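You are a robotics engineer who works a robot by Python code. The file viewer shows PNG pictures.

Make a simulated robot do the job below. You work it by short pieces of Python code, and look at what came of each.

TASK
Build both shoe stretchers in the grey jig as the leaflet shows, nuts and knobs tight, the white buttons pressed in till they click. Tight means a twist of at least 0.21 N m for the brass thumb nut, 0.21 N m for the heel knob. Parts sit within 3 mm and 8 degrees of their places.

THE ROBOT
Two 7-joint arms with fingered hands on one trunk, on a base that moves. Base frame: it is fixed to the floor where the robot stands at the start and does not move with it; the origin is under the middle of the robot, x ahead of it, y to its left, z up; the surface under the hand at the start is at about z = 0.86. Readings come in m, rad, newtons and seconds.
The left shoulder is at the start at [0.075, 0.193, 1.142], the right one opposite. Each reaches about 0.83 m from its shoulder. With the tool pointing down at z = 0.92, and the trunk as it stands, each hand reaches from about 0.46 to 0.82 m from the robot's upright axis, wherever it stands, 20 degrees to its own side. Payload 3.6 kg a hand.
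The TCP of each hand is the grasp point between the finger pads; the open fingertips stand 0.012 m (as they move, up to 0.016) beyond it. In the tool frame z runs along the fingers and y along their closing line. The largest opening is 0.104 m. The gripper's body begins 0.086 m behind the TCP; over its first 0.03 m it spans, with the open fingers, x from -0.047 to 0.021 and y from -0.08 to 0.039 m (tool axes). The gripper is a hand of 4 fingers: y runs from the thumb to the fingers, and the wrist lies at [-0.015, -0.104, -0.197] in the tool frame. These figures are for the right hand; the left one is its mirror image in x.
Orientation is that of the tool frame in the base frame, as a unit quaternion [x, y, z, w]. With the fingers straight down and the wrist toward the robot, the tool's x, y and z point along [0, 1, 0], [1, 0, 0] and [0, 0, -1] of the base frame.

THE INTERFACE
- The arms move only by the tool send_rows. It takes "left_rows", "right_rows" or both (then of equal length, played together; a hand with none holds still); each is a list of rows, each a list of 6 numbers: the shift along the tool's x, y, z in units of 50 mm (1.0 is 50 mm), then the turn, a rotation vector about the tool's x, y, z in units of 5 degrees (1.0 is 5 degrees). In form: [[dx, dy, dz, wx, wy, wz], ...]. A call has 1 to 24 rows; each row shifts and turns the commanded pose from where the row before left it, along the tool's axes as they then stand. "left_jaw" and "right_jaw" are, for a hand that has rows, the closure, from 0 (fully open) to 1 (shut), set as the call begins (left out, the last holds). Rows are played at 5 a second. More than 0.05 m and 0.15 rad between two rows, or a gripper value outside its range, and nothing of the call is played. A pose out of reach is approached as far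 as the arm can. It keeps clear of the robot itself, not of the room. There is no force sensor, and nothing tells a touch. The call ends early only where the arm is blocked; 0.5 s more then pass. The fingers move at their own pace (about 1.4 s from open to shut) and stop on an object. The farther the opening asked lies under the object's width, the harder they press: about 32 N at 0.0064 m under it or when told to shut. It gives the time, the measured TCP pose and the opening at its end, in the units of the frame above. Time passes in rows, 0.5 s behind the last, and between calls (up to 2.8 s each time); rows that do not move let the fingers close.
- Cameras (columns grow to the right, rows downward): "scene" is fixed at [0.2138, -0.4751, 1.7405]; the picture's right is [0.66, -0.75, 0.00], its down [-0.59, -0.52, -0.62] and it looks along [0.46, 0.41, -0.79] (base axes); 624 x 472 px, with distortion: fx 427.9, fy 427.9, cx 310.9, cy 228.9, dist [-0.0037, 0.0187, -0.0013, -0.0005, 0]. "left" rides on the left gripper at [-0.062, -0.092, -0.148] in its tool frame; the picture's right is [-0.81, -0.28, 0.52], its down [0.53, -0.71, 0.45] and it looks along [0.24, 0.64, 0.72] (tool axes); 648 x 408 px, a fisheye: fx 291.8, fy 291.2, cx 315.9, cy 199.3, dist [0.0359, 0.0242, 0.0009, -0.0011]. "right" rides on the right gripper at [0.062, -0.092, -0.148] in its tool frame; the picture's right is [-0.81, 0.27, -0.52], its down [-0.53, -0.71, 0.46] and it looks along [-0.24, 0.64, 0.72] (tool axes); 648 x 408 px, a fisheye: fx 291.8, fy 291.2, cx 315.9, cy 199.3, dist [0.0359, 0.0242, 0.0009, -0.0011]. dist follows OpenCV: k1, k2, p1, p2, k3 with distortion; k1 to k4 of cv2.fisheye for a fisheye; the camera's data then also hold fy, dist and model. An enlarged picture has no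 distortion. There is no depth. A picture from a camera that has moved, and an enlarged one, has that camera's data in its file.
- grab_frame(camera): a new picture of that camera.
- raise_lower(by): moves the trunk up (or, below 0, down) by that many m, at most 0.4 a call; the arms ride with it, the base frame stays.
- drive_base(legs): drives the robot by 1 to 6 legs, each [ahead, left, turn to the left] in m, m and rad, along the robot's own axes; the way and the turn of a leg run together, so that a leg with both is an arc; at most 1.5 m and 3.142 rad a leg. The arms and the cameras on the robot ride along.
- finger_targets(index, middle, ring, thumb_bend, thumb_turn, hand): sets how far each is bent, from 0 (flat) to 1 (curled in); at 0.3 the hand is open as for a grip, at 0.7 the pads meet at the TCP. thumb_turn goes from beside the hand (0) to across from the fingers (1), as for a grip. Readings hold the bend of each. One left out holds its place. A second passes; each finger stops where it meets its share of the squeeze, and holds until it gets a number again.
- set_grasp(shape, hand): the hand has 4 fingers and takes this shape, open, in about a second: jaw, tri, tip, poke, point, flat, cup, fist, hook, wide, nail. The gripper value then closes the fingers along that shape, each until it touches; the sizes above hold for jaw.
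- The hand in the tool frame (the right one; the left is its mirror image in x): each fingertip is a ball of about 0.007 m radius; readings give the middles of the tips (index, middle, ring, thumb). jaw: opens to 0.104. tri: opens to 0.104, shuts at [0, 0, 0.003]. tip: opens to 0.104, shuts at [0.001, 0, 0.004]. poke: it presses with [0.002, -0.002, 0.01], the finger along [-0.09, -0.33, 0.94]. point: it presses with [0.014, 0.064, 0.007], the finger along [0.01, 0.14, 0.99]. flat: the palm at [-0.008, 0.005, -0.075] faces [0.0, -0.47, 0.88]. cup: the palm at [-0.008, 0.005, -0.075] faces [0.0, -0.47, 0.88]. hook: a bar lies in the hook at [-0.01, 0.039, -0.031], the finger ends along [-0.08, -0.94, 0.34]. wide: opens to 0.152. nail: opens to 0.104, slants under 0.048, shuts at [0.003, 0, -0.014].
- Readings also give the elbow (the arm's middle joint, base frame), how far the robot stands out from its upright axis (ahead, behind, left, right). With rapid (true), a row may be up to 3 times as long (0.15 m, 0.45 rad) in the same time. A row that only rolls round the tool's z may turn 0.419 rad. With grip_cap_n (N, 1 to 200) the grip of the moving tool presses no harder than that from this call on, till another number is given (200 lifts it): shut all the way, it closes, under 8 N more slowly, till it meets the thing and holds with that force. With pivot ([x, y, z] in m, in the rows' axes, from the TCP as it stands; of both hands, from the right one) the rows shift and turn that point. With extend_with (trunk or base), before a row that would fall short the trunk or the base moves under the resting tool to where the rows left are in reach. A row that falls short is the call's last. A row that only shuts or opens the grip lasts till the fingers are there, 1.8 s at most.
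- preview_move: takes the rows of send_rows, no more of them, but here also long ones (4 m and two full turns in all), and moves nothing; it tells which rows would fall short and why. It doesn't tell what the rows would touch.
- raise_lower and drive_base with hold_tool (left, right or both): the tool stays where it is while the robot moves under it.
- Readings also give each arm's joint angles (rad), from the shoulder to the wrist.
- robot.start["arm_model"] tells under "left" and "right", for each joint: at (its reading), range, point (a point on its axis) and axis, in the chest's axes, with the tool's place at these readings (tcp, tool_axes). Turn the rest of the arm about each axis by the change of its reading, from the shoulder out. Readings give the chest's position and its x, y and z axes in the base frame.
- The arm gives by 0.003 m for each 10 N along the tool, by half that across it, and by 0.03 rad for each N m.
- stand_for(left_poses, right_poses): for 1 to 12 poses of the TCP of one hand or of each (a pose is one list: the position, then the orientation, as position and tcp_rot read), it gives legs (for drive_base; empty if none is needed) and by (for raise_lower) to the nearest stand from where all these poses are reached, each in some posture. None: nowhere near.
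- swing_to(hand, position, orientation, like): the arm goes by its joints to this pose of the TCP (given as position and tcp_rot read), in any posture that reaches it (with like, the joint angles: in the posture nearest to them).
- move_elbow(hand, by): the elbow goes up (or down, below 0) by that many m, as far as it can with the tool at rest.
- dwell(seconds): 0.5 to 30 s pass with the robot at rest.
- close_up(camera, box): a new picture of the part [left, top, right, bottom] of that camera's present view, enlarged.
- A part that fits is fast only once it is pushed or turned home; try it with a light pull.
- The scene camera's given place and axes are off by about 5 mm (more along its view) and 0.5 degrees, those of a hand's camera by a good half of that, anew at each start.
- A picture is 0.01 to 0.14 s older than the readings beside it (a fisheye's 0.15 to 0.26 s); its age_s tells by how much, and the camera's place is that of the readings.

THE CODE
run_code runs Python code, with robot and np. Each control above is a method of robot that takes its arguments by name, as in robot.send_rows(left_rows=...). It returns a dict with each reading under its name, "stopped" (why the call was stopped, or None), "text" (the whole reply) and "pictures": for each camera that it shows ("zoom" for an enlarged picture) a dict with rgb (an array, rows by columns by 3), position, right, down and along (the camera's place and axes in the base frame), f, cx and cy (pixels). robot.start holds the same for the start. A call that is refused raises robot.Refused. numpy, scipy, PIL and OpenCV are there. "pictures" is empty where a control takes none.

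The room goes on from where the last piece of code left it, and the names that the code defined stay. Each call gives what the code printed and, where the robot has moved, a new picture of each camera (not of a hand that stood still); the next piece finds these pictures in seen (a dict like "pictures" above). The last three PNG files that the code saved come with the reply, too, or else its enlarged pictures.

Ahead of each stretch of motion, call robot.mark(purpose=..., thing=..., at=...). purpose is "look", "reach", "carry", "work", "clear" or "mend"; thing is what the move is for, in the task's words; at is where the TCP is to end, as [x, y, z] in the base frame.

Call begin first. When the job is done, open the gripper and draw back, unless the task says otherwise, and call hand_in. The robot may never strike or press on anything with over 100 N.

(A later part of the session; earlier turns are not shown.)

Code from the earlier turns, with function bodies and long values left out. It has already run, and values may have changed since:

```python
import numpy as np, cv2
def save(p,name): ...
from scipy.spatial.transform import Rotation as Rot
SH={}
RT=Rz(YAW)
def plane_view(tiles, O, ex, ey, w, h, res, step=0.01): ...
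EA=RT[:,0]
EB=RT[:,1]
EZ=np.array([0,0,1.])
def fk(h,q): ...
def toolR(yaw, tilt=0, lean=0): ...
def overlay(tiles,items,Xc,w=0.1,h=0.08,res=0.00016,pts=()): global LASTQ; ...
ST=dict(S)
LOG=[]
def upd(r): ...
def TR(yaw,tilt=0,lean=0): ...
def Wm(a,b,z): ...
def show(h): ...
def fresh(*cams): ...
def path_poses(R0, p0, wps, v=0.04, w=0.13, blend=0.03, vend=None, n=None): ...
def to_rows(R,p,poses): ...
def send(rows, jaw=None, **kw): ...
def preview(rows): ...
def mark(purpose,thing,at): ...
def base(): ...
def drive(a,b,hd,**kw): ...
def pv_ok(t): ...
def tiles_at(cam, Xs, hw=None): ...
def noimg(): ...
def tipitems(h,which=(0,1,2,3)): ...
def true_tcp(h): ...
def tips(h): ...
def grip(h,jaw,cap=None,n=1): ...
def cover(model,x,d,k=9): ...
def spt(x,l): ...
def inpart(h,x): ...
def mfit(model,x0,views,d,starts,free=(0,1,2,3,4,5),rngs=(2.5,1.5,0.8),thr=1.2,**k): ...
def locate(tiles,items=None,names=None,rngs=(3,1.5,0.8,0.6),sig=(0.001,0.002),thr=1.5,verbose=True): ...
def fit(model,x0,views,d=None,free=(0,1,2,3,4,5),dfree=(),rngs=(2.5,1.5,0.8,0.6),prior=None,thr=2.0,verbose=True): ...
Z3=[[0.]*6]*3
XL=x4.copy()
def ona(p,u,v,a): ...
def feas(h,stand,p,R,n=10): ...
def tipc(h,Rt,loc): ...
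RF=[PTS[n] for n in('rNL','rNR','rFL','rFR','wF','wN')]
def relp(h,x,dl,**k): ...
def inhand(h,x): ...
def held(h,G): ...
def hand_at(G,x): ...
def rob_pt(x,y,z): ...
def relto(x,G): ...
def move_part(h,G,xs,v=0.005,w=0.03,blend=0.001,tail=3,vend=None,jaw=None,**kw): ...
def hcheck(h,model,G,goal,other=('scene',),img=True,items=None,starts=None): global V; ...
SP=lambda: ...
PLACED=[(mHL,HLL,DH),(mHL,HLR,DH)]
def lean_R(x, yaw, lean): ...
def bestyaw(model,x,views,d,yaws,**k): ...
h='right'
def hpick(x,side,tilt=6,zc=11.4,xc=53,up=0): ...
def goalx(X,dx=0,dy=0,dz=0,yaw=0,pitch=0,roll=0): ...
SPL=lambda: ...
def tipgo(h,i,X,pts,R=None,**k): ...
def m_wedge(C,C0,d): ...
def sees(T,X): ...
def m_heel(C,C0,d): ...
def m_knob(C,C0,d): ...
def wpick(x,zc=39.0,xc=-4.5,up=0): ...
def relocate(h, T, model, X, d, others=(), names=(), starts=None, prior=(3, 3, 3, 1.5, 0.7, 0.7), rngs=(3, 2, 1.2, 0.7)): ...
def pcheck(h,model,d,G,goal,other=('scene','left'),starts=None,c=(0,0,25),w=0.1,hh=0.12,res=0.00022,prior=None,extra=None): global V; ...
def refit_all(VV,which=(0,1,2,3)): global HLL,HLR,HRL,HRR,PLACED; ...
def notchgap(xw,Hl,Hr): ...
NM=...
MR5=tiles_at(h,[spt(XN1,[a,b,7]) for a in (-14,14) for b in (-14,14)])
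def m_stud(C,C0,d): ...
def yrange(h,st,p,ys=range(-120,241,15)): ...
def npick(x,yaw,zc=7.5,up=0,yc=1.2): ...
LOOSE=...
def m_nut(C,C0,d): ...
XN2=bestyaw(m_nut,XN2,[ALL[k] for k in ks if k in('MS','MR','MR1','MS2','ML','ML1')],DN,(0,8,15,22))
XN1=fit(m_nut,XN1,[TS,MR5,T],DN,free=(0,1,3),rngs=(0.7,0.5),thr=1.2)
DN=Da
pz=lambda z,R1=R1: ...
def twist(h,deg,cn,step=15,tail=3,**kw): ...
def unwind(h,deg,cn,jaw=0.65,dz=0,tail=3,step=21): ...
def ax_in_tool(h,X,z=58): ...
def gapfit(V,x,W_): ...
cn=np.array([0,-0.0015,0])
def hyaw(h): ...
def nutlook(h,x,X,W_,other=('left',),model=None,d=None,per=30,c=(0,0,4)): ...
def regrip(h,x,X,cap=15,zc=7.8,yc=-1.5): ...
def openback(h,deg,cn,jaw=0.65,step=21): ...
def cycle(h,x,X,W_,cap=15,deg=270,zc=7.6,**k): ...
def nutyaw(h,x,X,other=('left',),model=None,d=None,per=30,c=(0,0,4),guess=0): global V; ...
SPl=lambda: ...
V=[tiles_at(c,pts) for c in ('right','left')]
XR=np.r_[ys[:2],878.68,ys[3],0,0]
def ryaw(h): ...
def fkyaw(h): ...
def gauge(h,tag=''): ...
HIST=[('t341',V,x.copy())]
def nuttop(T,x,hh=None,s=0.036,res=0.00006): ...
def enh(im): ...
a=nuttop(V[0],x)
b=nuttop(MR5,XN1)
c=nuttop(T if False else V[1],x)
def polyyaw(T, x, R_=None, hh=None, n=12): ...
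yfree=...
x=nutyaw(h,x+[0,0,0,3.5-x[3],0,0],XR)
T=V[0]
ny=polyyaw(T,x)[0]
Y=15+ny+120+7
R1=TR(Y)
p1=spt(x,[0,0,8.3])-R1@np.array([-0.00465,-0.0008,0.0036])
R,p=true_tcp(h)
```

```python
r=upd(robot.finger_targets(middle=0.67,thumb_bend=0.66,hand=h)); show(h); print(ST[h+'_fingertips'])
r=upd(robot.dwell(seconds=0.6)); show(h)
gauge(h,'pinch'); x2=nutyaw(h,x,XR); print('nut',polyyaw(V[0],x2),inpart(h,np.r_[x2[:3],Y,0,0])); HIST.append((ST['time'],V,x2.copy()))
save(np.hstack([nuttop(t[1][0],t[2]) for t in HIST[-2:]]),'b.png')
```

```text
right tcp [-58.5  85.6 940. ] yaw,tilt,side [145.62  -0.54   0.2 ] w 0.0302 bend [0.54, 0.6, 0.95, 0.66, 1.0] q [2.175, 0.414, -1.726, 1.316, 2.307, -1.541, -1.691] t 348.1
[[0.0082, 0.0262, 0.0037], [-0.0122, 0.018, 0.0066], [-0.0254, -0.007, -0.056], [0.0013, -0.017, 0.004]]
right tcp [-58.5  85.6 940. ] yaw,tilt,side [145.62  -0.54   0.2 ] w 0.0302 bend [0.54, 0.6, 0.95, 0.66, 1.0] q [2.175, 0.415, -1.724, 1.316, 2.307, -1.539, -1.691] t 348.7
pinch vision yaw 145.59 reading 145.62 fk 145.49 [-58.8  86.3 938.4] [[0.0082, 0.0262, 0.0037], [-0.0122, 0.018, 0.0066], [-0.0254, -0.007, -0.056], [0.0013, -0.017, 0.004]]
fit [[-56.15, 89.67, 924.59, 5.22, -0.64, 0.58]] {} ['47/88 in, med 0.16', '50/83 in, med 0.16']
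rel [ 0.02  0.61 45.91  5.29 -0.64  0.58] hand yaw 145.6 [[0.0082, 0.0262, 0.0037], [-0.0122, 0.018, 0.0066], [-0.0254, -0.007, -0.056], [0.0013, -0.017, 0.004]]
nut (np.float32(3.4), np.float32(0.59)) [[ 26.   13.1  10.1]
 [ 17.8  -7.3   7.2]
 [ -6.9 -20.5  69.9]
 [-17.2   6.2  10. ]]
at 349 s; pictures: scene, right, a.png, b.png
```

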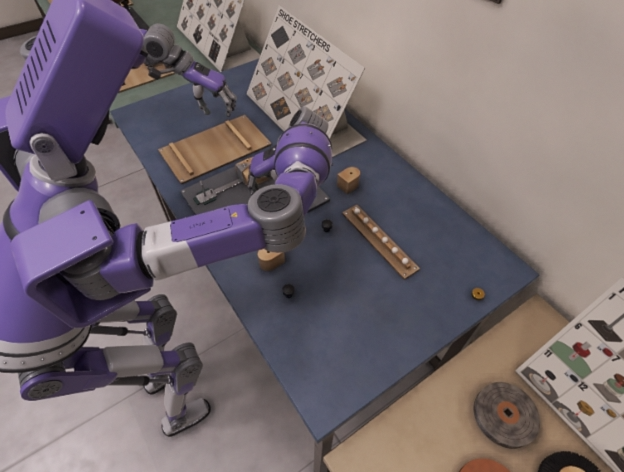

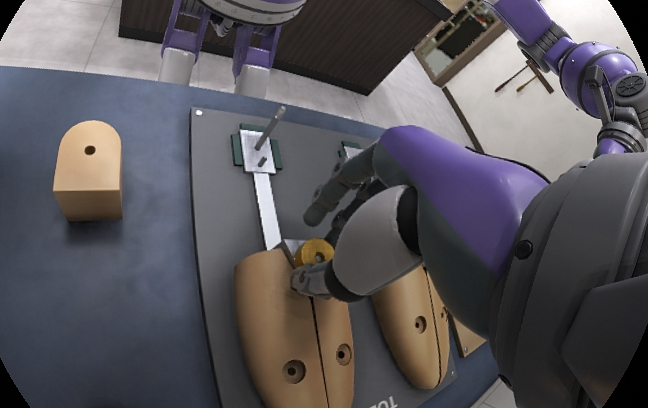

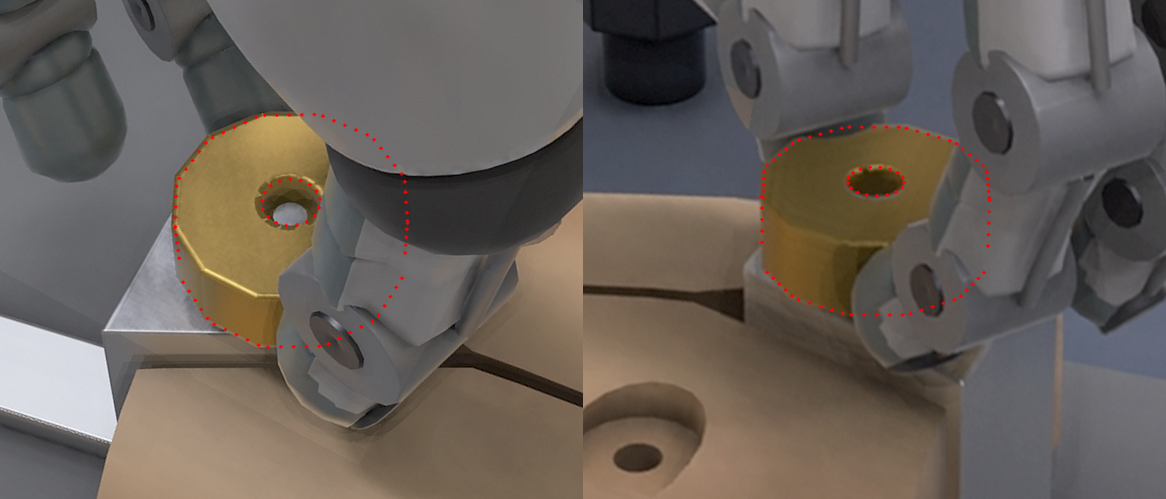

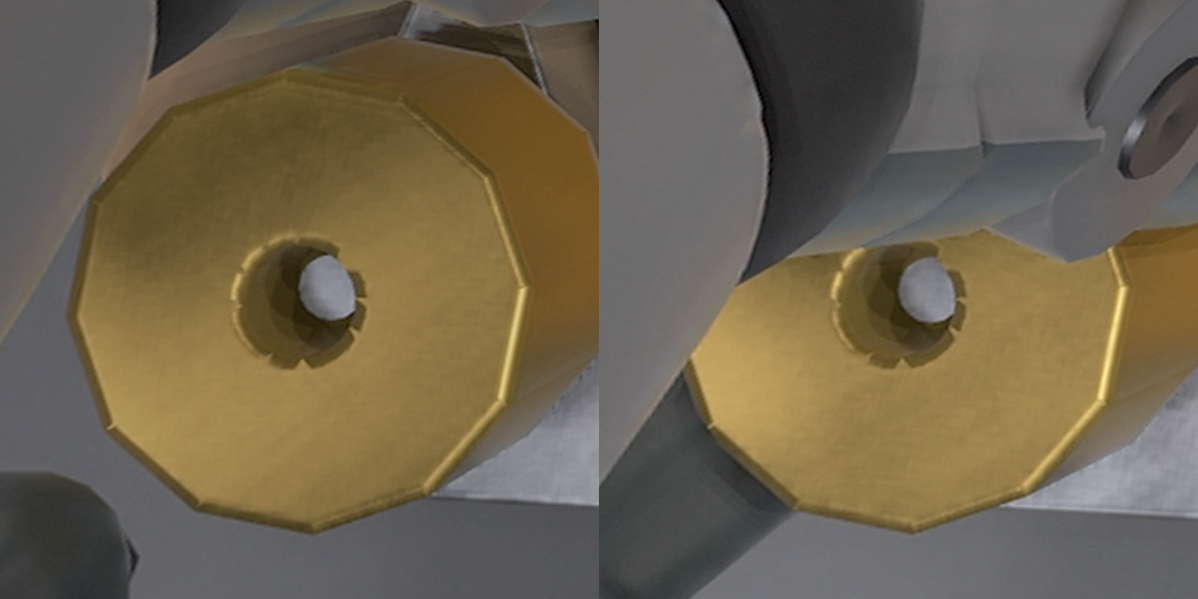

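```python
r=upd(robot.finger_targets(thumb_bend=0.72,hand=h)); show(h); print(ST[h+'_fingertips'])
gauge(h,'pinch'); x2=nutyaw(h,x,XR); print('nut',polyyaw(V[0],x2),inpart(h,np.r_[x2[:3],Y,0,0])); HIST.append((ST['time'],V,x2.copy()))
save(np.hstack([nuttop(t[1][0],t[2]) for t in HIST[-3:]]),'b.png')
```

```text
right tcp [-58.3  85.5 940.5] yaw,tilt,side [145.51  -0.54   0.2 ] w 0.0299 bend [0.54, 0.6, 0.95, 0.68, 1.0] q [2.175, 0.415, -1.724, 1.316, 2.307, -1.541, -1.691] t 349.5
[[0.0082, 0.0262, 0.0037], [-0.0122, 0.018, 0.0066], [-0.0254, -0.007, -0.056], [0.001, -0.0171, 0.0051]]
pinch vision yaw 145.56 reading 145.51 fk 145.56 [-58.5  86.1 938.8] [[0.0082, 0.0262, 0.0037], [-0.0122, 0.018, 0.0066], [-0.0254, -0.007, -0.056], [0.001, -0.0171, 0.0051]]
fit [[-56.45, 89.75, 924.56, 4.66, -0.64, 0.58]] {} ['50/88 in, med 0.22', '42/88 in, med 0.23']
rel [-0.28  0.69 45.88  4.73 -0.64  0.58] hand yaw 145.5 [[0.0082, 0.0262, 0.0037], [-0.0122, 0.018, 0.0066], [-0.0254, -0.007, -0.056], [0.001, -0.0171, 0.0051]]
nut (np.float32(3.6), np.float32(0.57)) [[ 25.4  13.   10.5]
 [ 17.2  -7.4   7.6]
 [ -7.5 -20.6  70.3]
 [-17.9   5.9   9.3]]
at 350 s; pictures: scene, a.png, b.png
```

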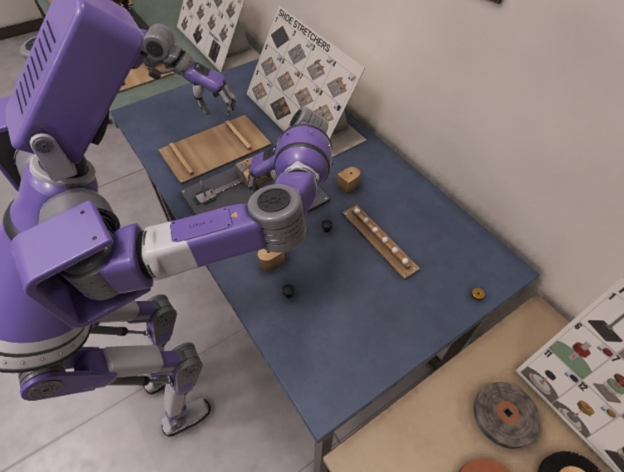

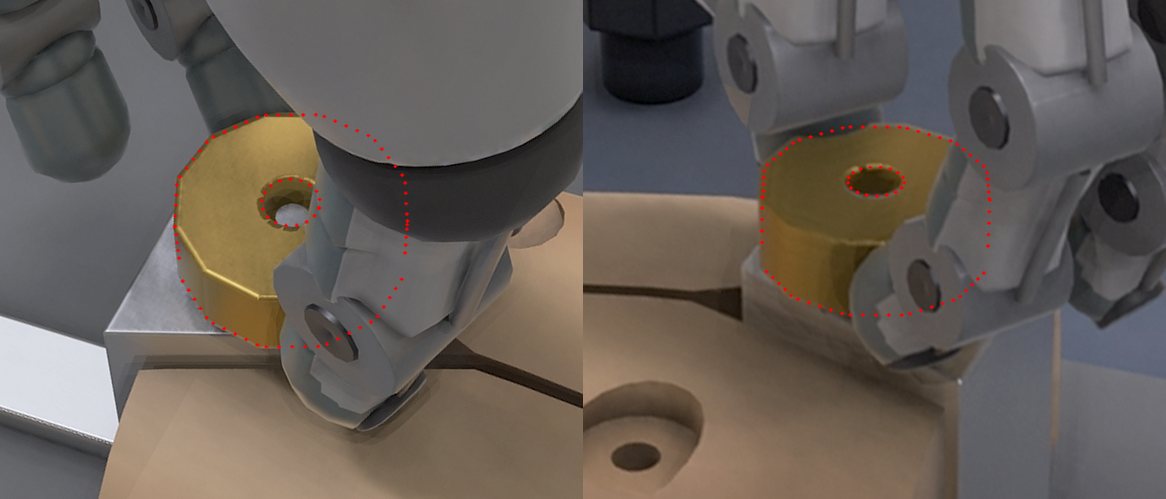

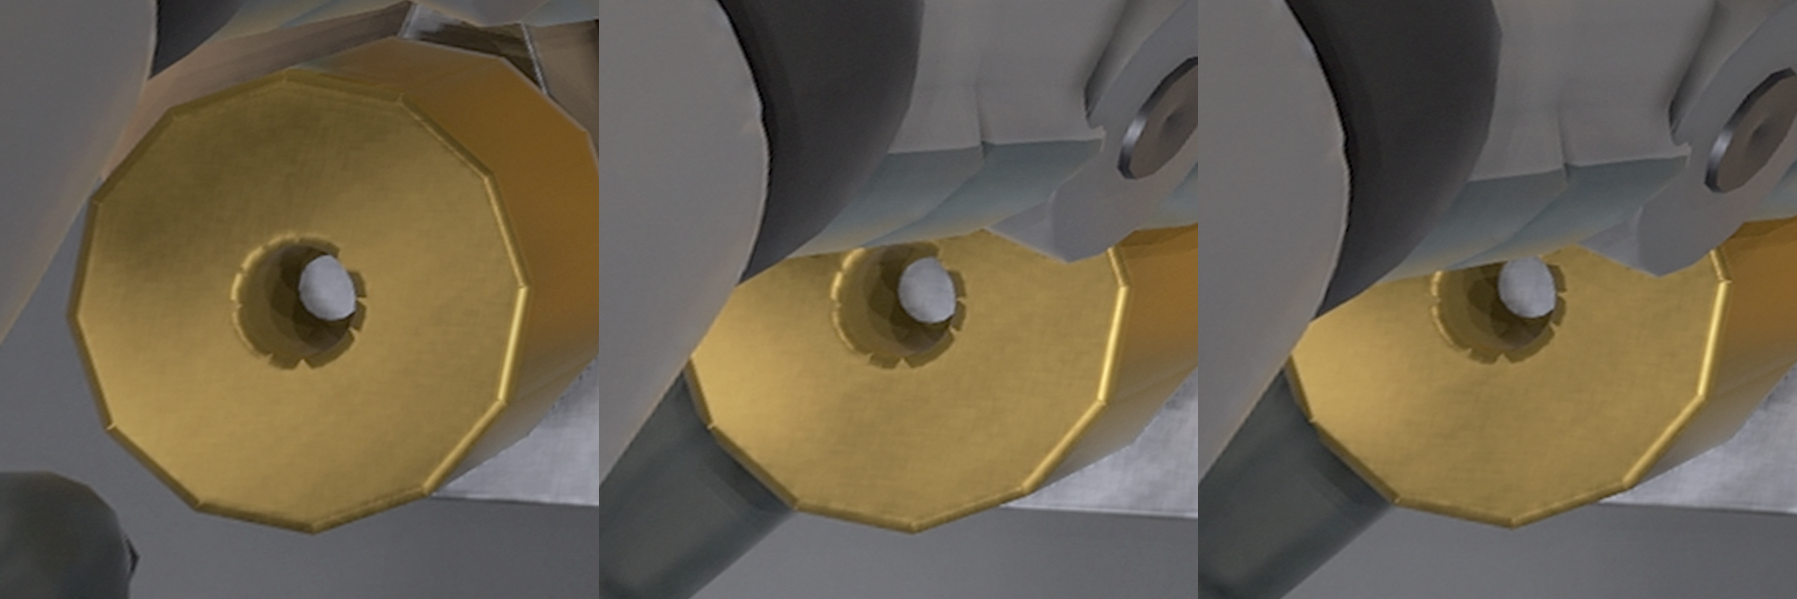

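```python
cn2=ax_in_tool(h,np.r_[x2[:2],878.68,0,0,0],54); print(cn2*1000)
twist(h,14,cn2,step=7)
gauge(h,'pinch+14'); x2=nutyaw(h,x,XR); print('nut',polyyaw(V[0],x2),inpart(h,np.r_[x2[:3],Y,0,0])); HIST.append((ST['time'],V,x2.copy()))
save(np.hstack([nuttop(t[1][0],t[2]) for t in HIST[-2:]]),'b.png')
```

```text
[-4.8503  0.806   6.2051]
right tcp [-60.1  85.3 939. ] yaw,tilt,side [131.81  -0.61  -0.09] w 0.0303 bend [0.54, 0.6, 0.95, 0.68, 1.0] q [2.175, 0.504, -1.717, 1.429, 2.292, -1.382, -1.475] t 350.6
pinch+14 vision yaw 131.74 reading 131.81 fk 131.65 [-59.8  86.3 938.3] [[0.0082, 0.0262, 0.0037], [-0.0122, 0.018, 0.0066], [-0.0254, -0.007, -0.056], [-0.0024, -0.0168, 0.0047]]
fit [[-56.57, 89.88, 924.67, 2.9, -0.64, 0.58]] {} ['42/83 in, med 0.10', '37/88 in, med 0.28']
rel [-0.39  0.82 45.99  2.96 -0.64  0.58] hand yaw 131.7 [[0.0082, 0.0262, 0.0037], [-0.0122, 0.018, 0.0066], [-0.0254, -0.007, -0.056], [-0.0024, -0.0168, 0.0047]]
nut (np.float32(3.5), np.float32(0.53)) [[ 27.3   7.3   9.9]
 [ 14.4 -10.5   7.1]
 [-12.6 -17.4  69.9]
 [-17.    7.4   9.3]]
at 351 s; pictures: scene, right, a.png, b.png
```

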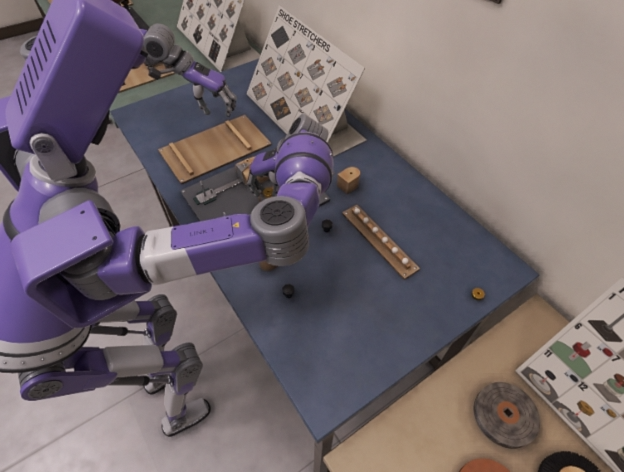

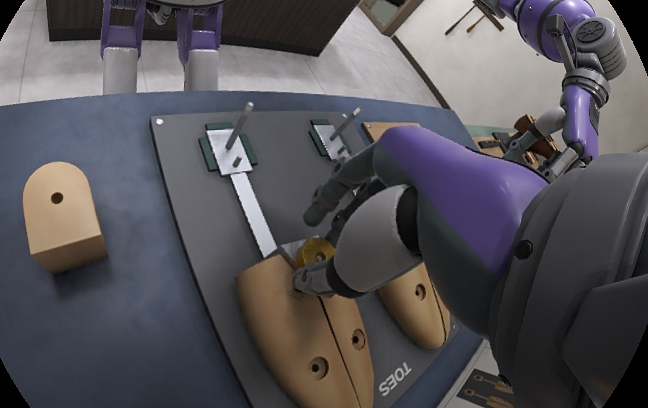

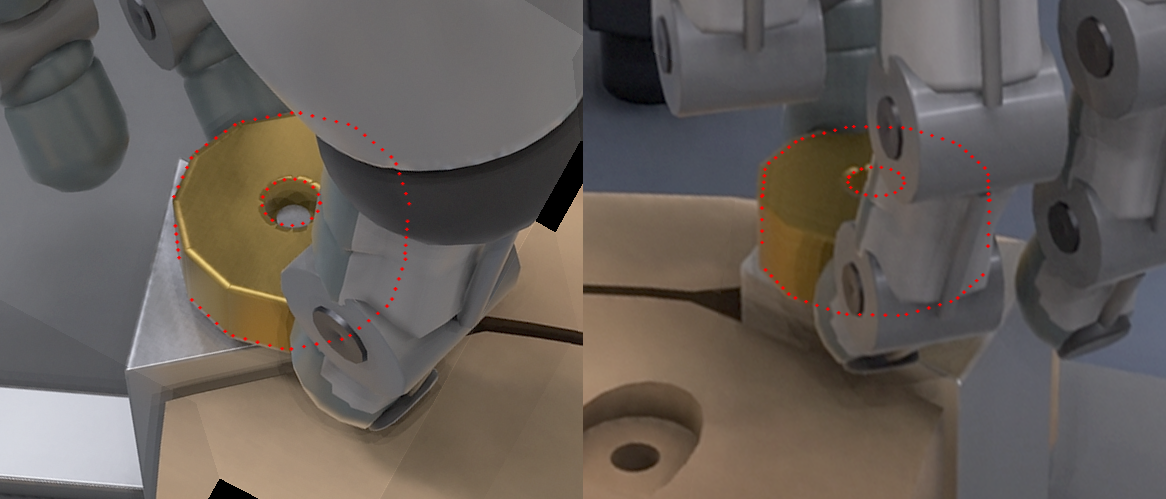

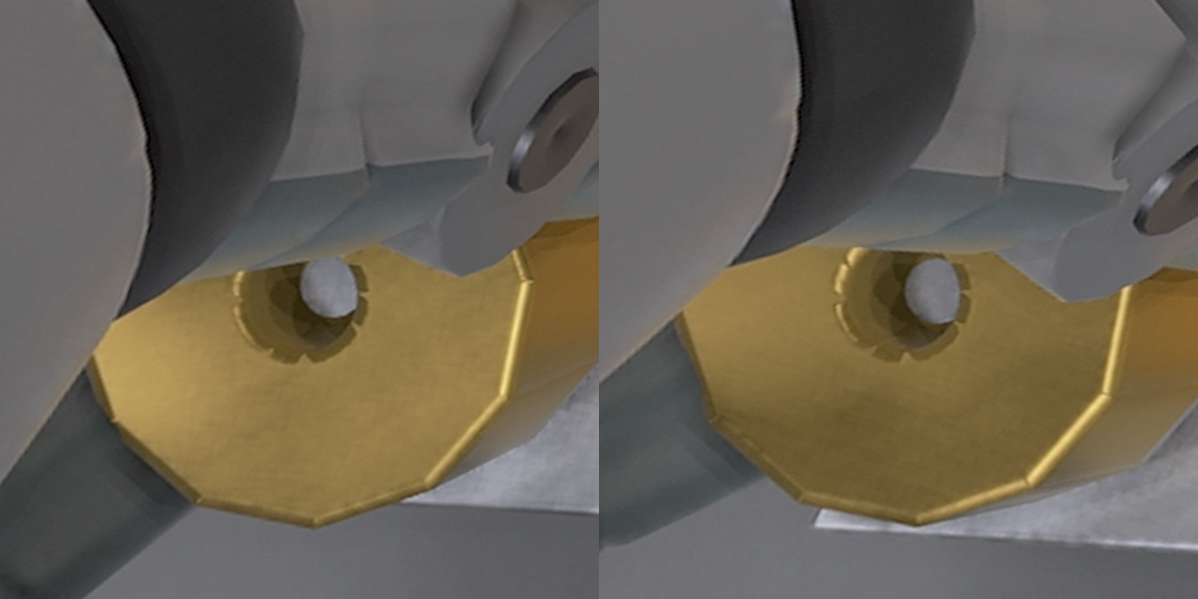

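```python
NR_=x2.copy()
R,p=true_tcp(h); mark('clear','brass thumb nut',p+EZ*0.04)
grip(h,0.6,n=1)
for st in [(-420,60,0),(-420,0,0),(-440,60,-15),(-460,0,-15),(-400,100,-10),(-480,-60,0)]:
    print(st,[feas(h,st,*npick(XN2,y,zc=8),n=3) for y in (-5,25,55)])
print(XN2); noimg()
```

```text
right tcp [-61.   87.  936.7] yaw,tilt,side [131.58  -0.45   0.11] w 0.0472 bend [0.48, 0.53, 0.95, 0.53, 1.0] q [2.171, 0.504, -1.717, 1.433, 2.293, -1.379, -1.473] t 352.1
[[0.0089, 0.0345, 0.004], [-0.0089, 0.027, 0.0047], [-0.0254, -0.007, -0.056], [0.0005, -0.0289, 0.0032]]
(-420, 60, 0) [array([ 2.25,  1.06, -2.1 ,  1.15,  1.68, -0.61,  0.2 ]), array([ 2.06,  0.97, -1.84,  0.77,  2.28, -0.88, -0.89]), None]
(-420, 0, 0) [array([ 2.34,  1.03, -2.19,  1.34,  1.46, -0.61,  0.54]), array([ 2.13,  1.02, -1.91,  1.07,  2.1 , -0.74, -0.61]), array([ 1.99,  0.73, -1.74,  0.4 ,  2.41, -1.28, -1.45])]
(-440, 60, -15) [array([ 2.11,  0.46, -2.06,  0.59,  2.09, -0.68, -0.16]), None, None]
(-460, 0, -15) [array([ 2.16,  0.38, -2.17,  0.68,  2.04, -0.62,  0.05]), None, None]
(-400, 100, -10) [array([ 2.19,  0.81, -2.09,  0.92,  1.95, -0.62, -0.08]), None, None]
(-480, -60, 0) [array([ 2.33,  0.74, -2.31,  1.12,  1.65, -0.55,  0.56]), array([ 2.1 ,  0.76, -1.91,  0.83,  2.16, -0.75, -0.59]), None]
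[ 211.9662 -407.2269  861.7878   40.1422    0.        0.    ]
at 352 s; pictures: scene, right, z.png
```

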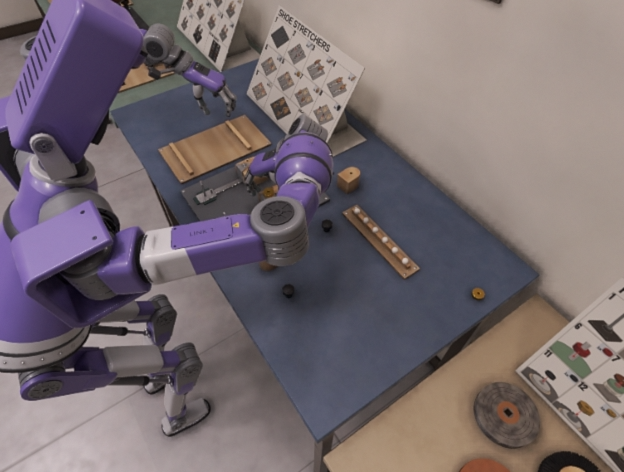

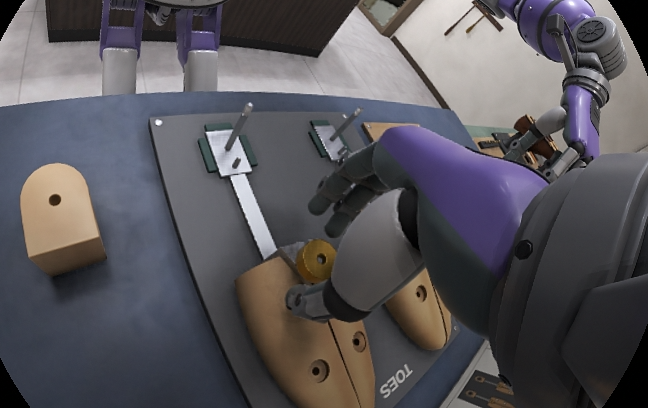

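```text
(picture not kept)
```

```python
PLACED.append((m_nut,NR_,DN))
pg,Rg=npick(XN2,25,zc=8,yc=0.5); ph,_=npick(XN2,25,zc=8,up=24,yc=0.5)
st=np.array([-420,30,0.]); b0=base(); off=np.r_[b0[:2]-st[:2],0]
R,p=true_tcp(h)
wp=[(p+EZ*0.035,None),(Wm(10,-120,975),TR(75)),(ph+RT@off/1000+EZ*0.045,Rg)]
rows=to_rows(R,p,path_poses(R,p,wp,v=0.042,w=0.14,blend=0.025))
t=preview({h:rows}); print(len(rows),t)
assert pv_ok(t)
mark('reach','brass thumb nut',pg)
send({h:rows},{h:0.58}); drive(*st); fresh(h)
R,p=true_tcp(h); send({h:to_rows(R,p,path_poses(R,p,[(ph,Rg)],v=0.015))+Z3}); fresh(h,'scene'); show(h); print(ST[h+'_fingertips'])
T=tiles_at(h,list(cover(m_nut,XN2,DN,6))+RF+list(tips(h)))
locate(T,SP()+LOOSE(),NM(),rngs=(4,2.5,1.5,0.8))
y=relocate(h,T,m_nut,XN2,DN,others=LOOSE(),names=NM(),prior=(3,3,1,4,0.5,0.5)); print(relto(y,XN2),polyyaw(T,XN2)); print(inpart(h,np.r_[XN2[:3],25,0,0]))
Ts=tiles_at('scene',list(cover(m_nut,XN2,DN,6))+list(tips(h)))
save(np.hstack([overlay(v,[(m_nut,XN2,DN)]+tipitems(h,(0,1,3)),spt(XN2,[0,0,18]),0.09,0.08,0.00014) for v in (T,Ts)]),'a.png')
```

```text
16 every row is in reach
right fingertips at the last pose, as now bent (base frame): [[0.785, -0.307, 0.939], [0.782, -0.326, 0.939], [0.75, -0.348, 0.999], [0.724, -0.328, 0.94]]
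base [-419.8   32.9   -0.3] chest [0.3988, 0.1165, 1.1499]
right tcp [ 211.3 -406.3  899.4] yaw,tilt,side [24.95  0.09  0.07] w 0.0438 bend [0.53, 0.53, 0.95, 0.53, 1.0] q [2.178, 1.025, -1.895, 0.984, 2.155, -0.841, -0.693] t 359.9
[[0.0084, 0.0288, 0.0042], [-0.0083, 0.0289, 0.0044], [-0.0254, -0.007, -0.056], [0.0002, -0.0297, 0.0035]]
locate r103 [ 1.8 -0.8  1.4  0.6  2.   0.4] 48/50 in true tcp [ 213.1 -407.5  900.2]
fit [[208.69, -407.55, 866.43, 39.25, -0.2, -0.29]] {} ['77/88 in, med 0.03']
locate r103 [ 1.4 -0.4  7.3 -0.3  1.   0.8] 89/100 in true tcp [ 216.5 -407.2  895.4]
[-2.72  1.86  4.64 -0.89 -0.2  -0.29] (np.float32(8.9), np.float32(0.73))
[[ 33.    6.4  29.6]
 [ 33.  -10.3  29.3]
 [ -3.  -27.5  89.5]
 [-25.5  -1.6  30.1]]
at 360 s; pictures: scene, right, left, a.png
```

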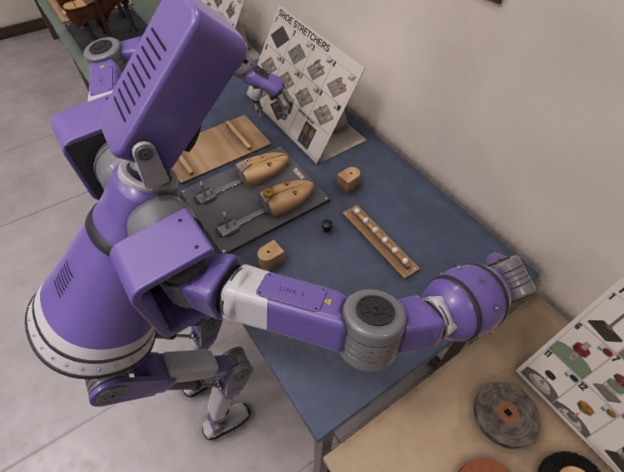

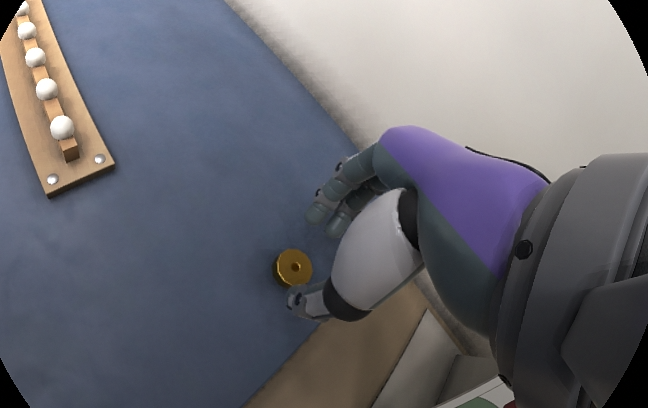

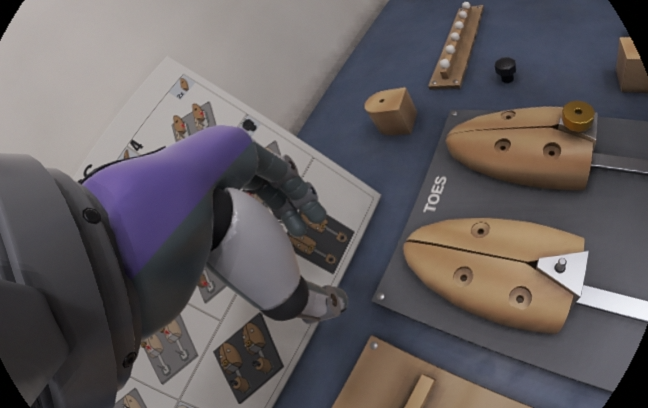

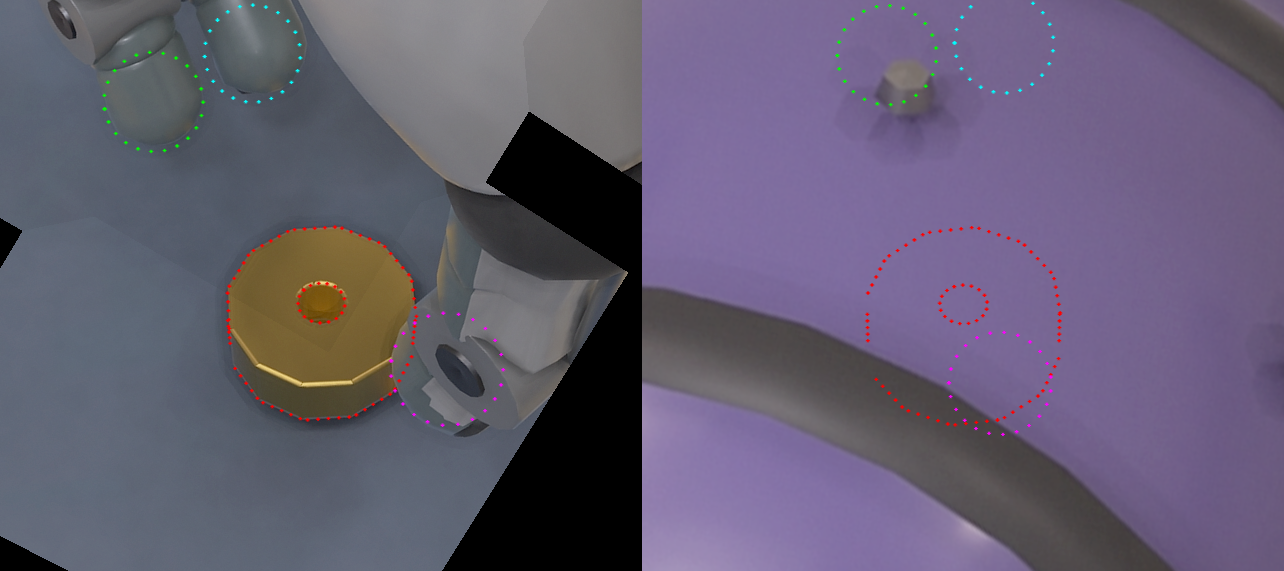

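```python
SH[T[0]['shot']]=np.zeros(6); locate(T,LOOSE(),NM(),rngs=(4,2.5,1.5,0.8))
xs,Dd=fit(m_nut,XN2,[T],DN,free=(0,1,3),dfree=('R',),rngs=(3,1.5,0.8,0.5),thr=1.2); print(inpart(h,np.r_[xs[:3],25,0,0]))
Y=24; pg,Rg=npick(xs,Y,zc=8.2,yc=0.0)
R,p=true_tcp(h); send({h:to_rows(R,p,path_poses(R,p,[(pg,Rg)],v=0.009))+Z3},{h:0.62}); fresh(h); show(h)
T=tiles_at(h,list(cover(m_nut,XN2,DN,6))+RF+list(tips(h))); locate(T,LOOSE(),NM(),rngs=(4,2.5,1.5,0.8))
x=fit(m_nut,xs,[T],Dd,free=(0,1,3),rngs=(3,1.5,0.7,0.5),thr=1.2); print(inpart(h,np.r_[x[:3],Y,0,0]))
save(overlay(T,[(m_nut,x,Dd)]+tipitems(h,(0,1,3)),spt(x,[0,0,10]),0.09,0.08,0.00012),'a.png')
```

```text
locate r103 [ 1.8 -0.8  1.4  0.6  2.   0.4] 48/50 in true tcp [ 213.1 -407.5  900.2]
fit [[211.47, -408.0, 861.79, 39.26, 0.0, 0.0]] {'R': 14.23} ['77/88 in, med 0.04']
[[ 30.5   8.1  34.4]
 [ 30.6  -8.6  34.1]
 [ -5.6 -25.8  94.3]
 [-28.    0.1  34.8]]
right tcp [ 210.6 -409.1  870.9] yaw,tilt,side [24.06  0.06 -0.25] w 0.0402 bend [0.55, 0.55, 0.95, 0.53, 1.0] q [2.112, 1.021, -1.881, 0.979, 2.155, -0.784, -0.703] t 361.6
locate r104 [ 1.8 -1.2  1.1  1.   1.7  0.5] 50/50 in true tcp [ 211.1 -408.2  872.3]
fit [[211.0, -407.79, 861.79, 38.87, 0.0, 0.0]] {} ['83/88 in, med 0.05']
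[[ 25.9   8.7   6.8]
 [ 27.4  -9.3   6. ]
 [ -7.4 -25.   66.1]
 [-28.4   0.1   8.4]]
at 362 s; pictures: scene, right, a.png
```

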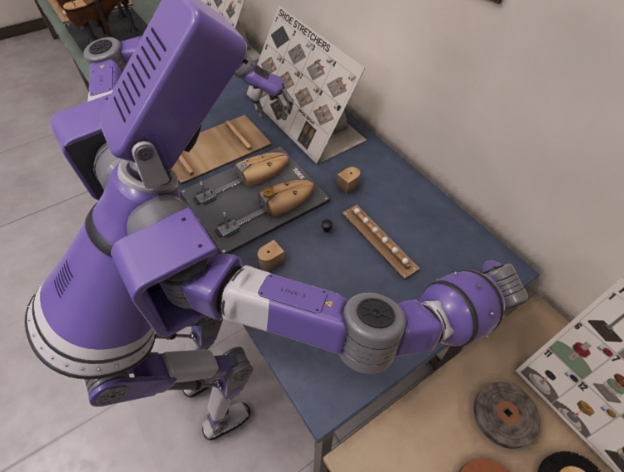

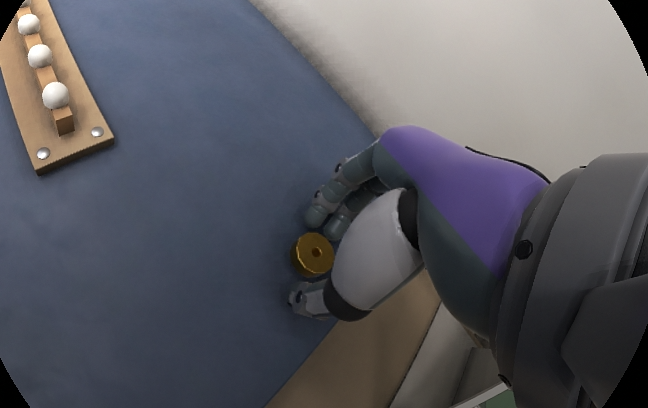

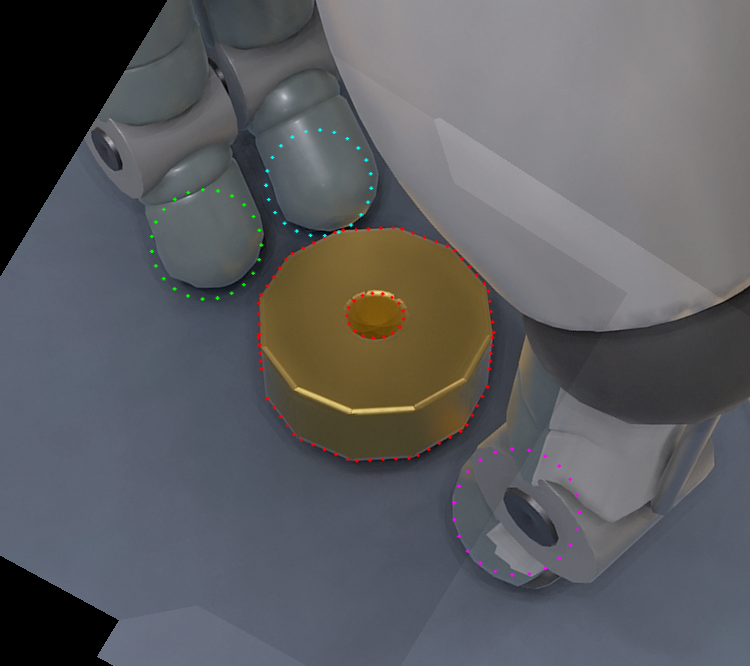

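```python
grip(h,1.0,cap=15,n=3)
T=tiles_at(h,list(cover(m_nut,x,DN,6))+RF+list(tips(h))); locate(T,LOOSE(),NM(),rngs=(4,2.5,1.5,0.8))
x=mfit(m_nut,x,[T],Dd,[[dx*0.9,dx*0.4,0,0,0,0] for dx in (-4,-2,0,2,4)],free=(0,1,3),rngs=(2,1.2,0.7,0.5)); print(inpart(h,np.r_[x[:3],Y,0,0]))
assert 0.016<ST['right_width']<0.024
G=inhand(h,x); dyaw=x[3]-hyaw(h); print(G[1]*1000)
st=np.array([-530,200,0.]); off=RT@np.r_[base()[:2]-st[:2],0]/1000
p3,R3=hand_at(G,goalx(XL,dz=85,yaw=195+dyaw)); R,p=true_tcp(h)
wp=[(p+EZ*0.04,None),(Wm(130,-180,975),TR(100)),(p3+off,R3)]
rows=to_rows(R,p,path_poses(R,p,wp,v=0.04,w=0.14,blend=0.025))
t=preview({h:rows}); print(len(rows),t); assert pv_ok(t)
mark('carry','brass thumb nut',hand_at(G,goalx(XL,dz=50,yaw=195+dyaw))[0])
send({h:rows}); drive(*st); fresh(h,'left'); show(h)
DN['R']=13.95
x=pcheck(h,m_nut,DN,G,XL,c=(0,0,-10),other=('left',),w=0.07,hh=0.08,res=0.00014,prior=[3,3,3,3,0.6,0.6],starts=[np.r_[0,0,dz,0,0,0] for dz in (0,-1.5,1.5)])
```

```text
right tcp [ 210.4 -409.   871. ] yaw,tilt,side [24.22 -0.18 -0.15] w 0.0188 bend [0.63, 0.64, 0.96, 0.62, 1.0] q [2.114, 1.019, -1.881, 0.979, 2.154, -0.787, -0.702] t 362.9
[[0.0081, 0.0158, 0.0033], [-0.0088, 0.0149, 0.0038], [-0.0254, -0.0069, -0.0567], [-0.0004, -0.0189, 0.0034]]
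locate r105 [ 2.  -1.6  1.   1.3  1.7  0.8] 50/50 in true tcp [ 211.1 -407.8  872.8]
fit [[209.54, -408.09, 861.79, 39.81, 0.0, 0.0]] {} ['66/88 in, med 0.11']
[[ 17.3   7.7   7.7]
 [ 16.4  -9.2   7.2]
 [ -5.3 -25.7  67.7]
 [-17.4  -0.8   7.6]]
[ 0.3831 -1.5329 10.9981]
24 every row is in reach
right fingertips at the last pose, as now bent (base frame): [[0.787, 0.031, 0.968], [0.787, 0.049, 0.968], [0.809, 0.066, 1.028], [0.821, 0.04, 0.968]]
base [-530.9  201.7   -0.4] chest [0.3341, 0.3083, 1.1467]
right tcp [-61.9 221.8 970.9] yaw,tilt,side [-164.3     0.41    0.24] w 0.018 bend [0.63, 0.65, 1.0, 0.62, 1.0] q [2.239, -0.024, -1.707, 0.99, 2.218, -2.007, -2.32] t 370.3
locate r106 [ 3.4 -0.7  1.4 -1.7 -1.4  1.2] 795/1080 in true tcp [-63.5 225.4 972.7]
locate l101 [ 0.4  2.4 -0.6  2.9  0.7 -0.7] 859/1396 in true tcp [-34.6 452.5 998. ]
fit [[-62.58, 224.66, 962.23, -152.33, -0.28, -1.0]] {} ['62/88 in, med 0.14', '63/88 in, med 0.11']
rel [  -6.41    2.22   83.55 -152.39   -0.28   -1.  ] in-hand change [ 0.95  0.29  0.5  -3.79  0.07 -1.27] [[0.0088, 0.0155, 0.0041], [-0.0099, 0.0132, 0.0039], [-0.0248, -0.0032, -0.0662], [-0.0004, -0.0189, 0.0034]]
at 370 s; pictures: scene, right, left, a.png
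```

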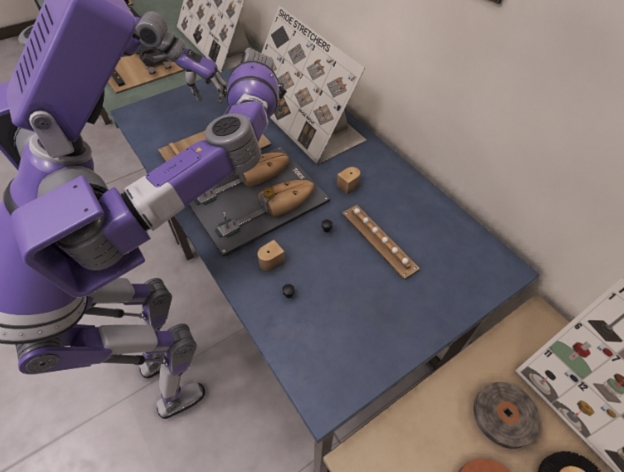

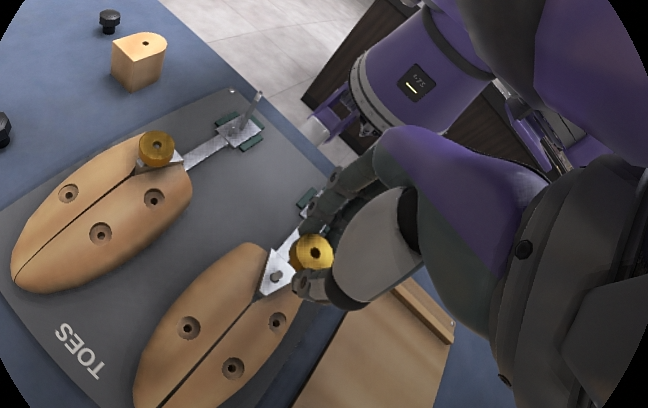

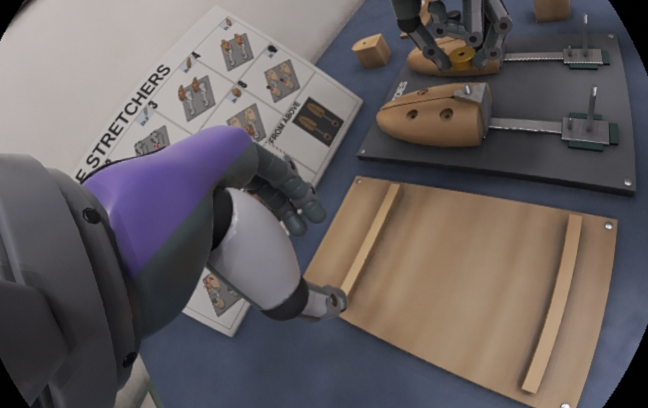

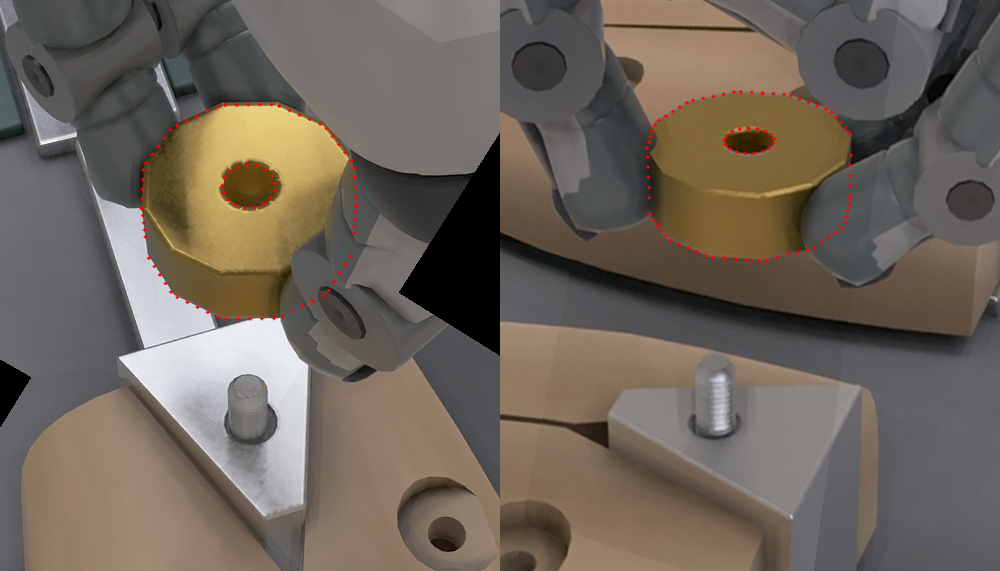

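```python
xs=fit(m_stud,XL,V,{},free=(0,1),rngs=(2,1,0.6),thr=1.2); print(relto(xs,XL))
x[4:]=0; G=inhand(h,x); ny=relto(x,XL)[3]-8
move_part(h,G,[goalx(XL,dx=-1,dy=0.3,dz=72,yaw=ny+2),goalx(XL,dz=61,yaw=ny)],v=0.008,blend=0.005)
x=pcheck(h,m_nut,DN,G,XL,c=(0,0,0),other=('left',),w=0.07,hh=0.07,res=0.00012,prior=[3,3,3,3,0.6,0.6],starts=[np.r_[0,0,dz,0,0,0] for dz in (0,-1.5,1.5)])
```

```text
fit [[-56.29, 222.34, 878.68, 0.06, 0.0, 0.0]] {} ['22/28 in, med 0.07', '21/28 in, med 0.06']
[-0.11 -0.12  0.    0.    0.    0.  ]
right tcp [-56.  220.7 948.5] yaw,tilt,side [-172.09    0.38    0.43] w 0.0173 bend [0.63, 0.64, 1.0, 0.62, 1.0] q [2.189, -0.002, -1.707, 0.963, 2.213, -1.95, -2.244] t 373.0
locate r107 [ 2.2 -1.1 -1.1  0.4 -1.5 -1.4] 732/1070 in true tcp [-56.5 221.5 949.3]
locate l102 [ 0.3  0.7  2.1  0.6  0.3 -0.9] 813/1317 in true tcp [-34.2 451.7 997.9]
fit [[-55.49, 220.38, 938.26, -160.32, 0.36, 0.38]] {} ['56/88 in, med 0.15', '51/88 in, med 0.09']
rel [   0.68   -2.07   59.58 -160.38    0.36    0.38] in-hand change [-0.15  0.33 -0.49 -0.26  0.44  0.36] [[0.0092, 0.0155, 0.0041], [-0.0077, 0.0142, 0.0035], [-0.0248, -0.0032, -0.0662], [-0.0004, -0.0189, 0.0034]]
at 373 s; pictures: scene, right, a.png
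```

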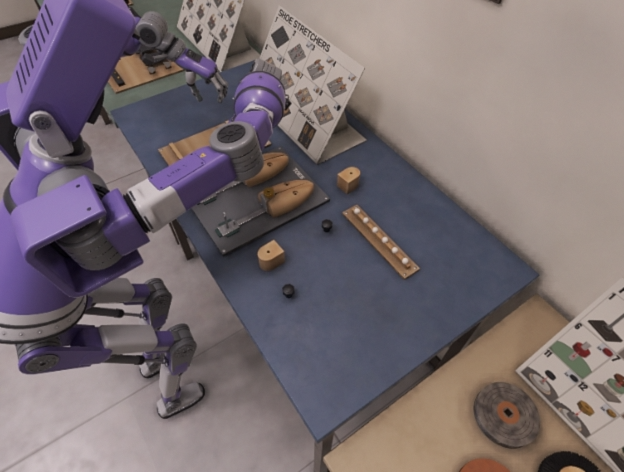

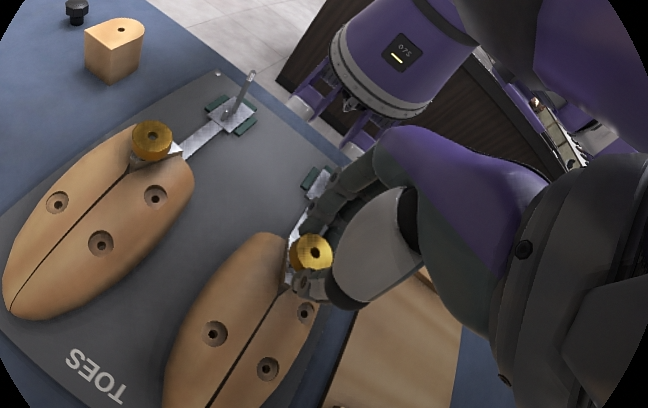

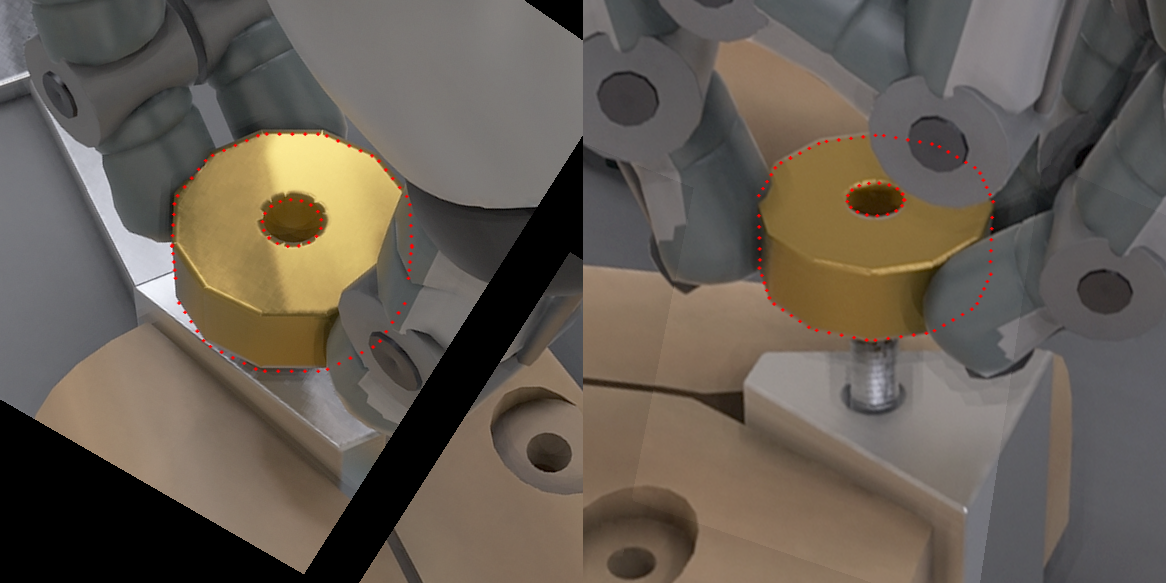

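```python
x[4:]=0; G=inhand(h,x); ny=relto(x,XL)[3]
move_part(h,G,[goalx(XL,dx=0,dy=-0.2,dz=59.3,yaw=ny),goalx(XL,dx=0,dy=-0.2,dz=48.5,yaw=ny)],v=0.002)
x=pcheck(h,m_nut,DN,G,XL,c=(0,0,4),other=('left',),w=0.07,hh=0.07,res=0.00012,prior=[3,3,3,3,1.5,1.5],starts=[np.r_[0,0,dz,0,0,0] for dz in (0,1.5,3,6)]); print(relto(held(h,G),XL))
```

```text
right tcp [-56.6 223.7 939.4] yaw,tilt,side [-172.09    0.47    0.35] w 0.0178 bend [0.63, 0.65, 1.0, 0.62, 1.0] q [2.169, -0.009, -1.709, 0.96, 2.199, -1.937, -2.246] t 375.3
locate r108 [ 1.3 -1.1  0.6 -0.6  0.2 -2.8] 743/1053 in true tcp [-56.7 223.6 939.6]
locate l103 [ 1.5  0.5  1.4  0.4 -2.4 -0.6] 751/1298 in true tcp [-35.2 451.5 998. ]
fit [[-56.02, 221.89, 928.89, -163.86, 0.84, 1.22]] {} ['60/88 in, med 0.12', '41/88 in, med 0.10']
rel [   0.16   -0.56   50.21 -163.93    0.84    1.22] in-hand change [ 0.44  0.43  0.26 -3.53  0.87  1.32] [[0.008, 0.0159, 0.0037], [-0.0094, 0.0143, 0.0038], [-0.0248, -0.0032, -0.0662], [0.0009, -0.0192, 0.0036]]
[   0.43   -0.01   49.95 -160.39   -0.03   -0.1 ]
at 375 s; pictures: scene, right, a.png
```

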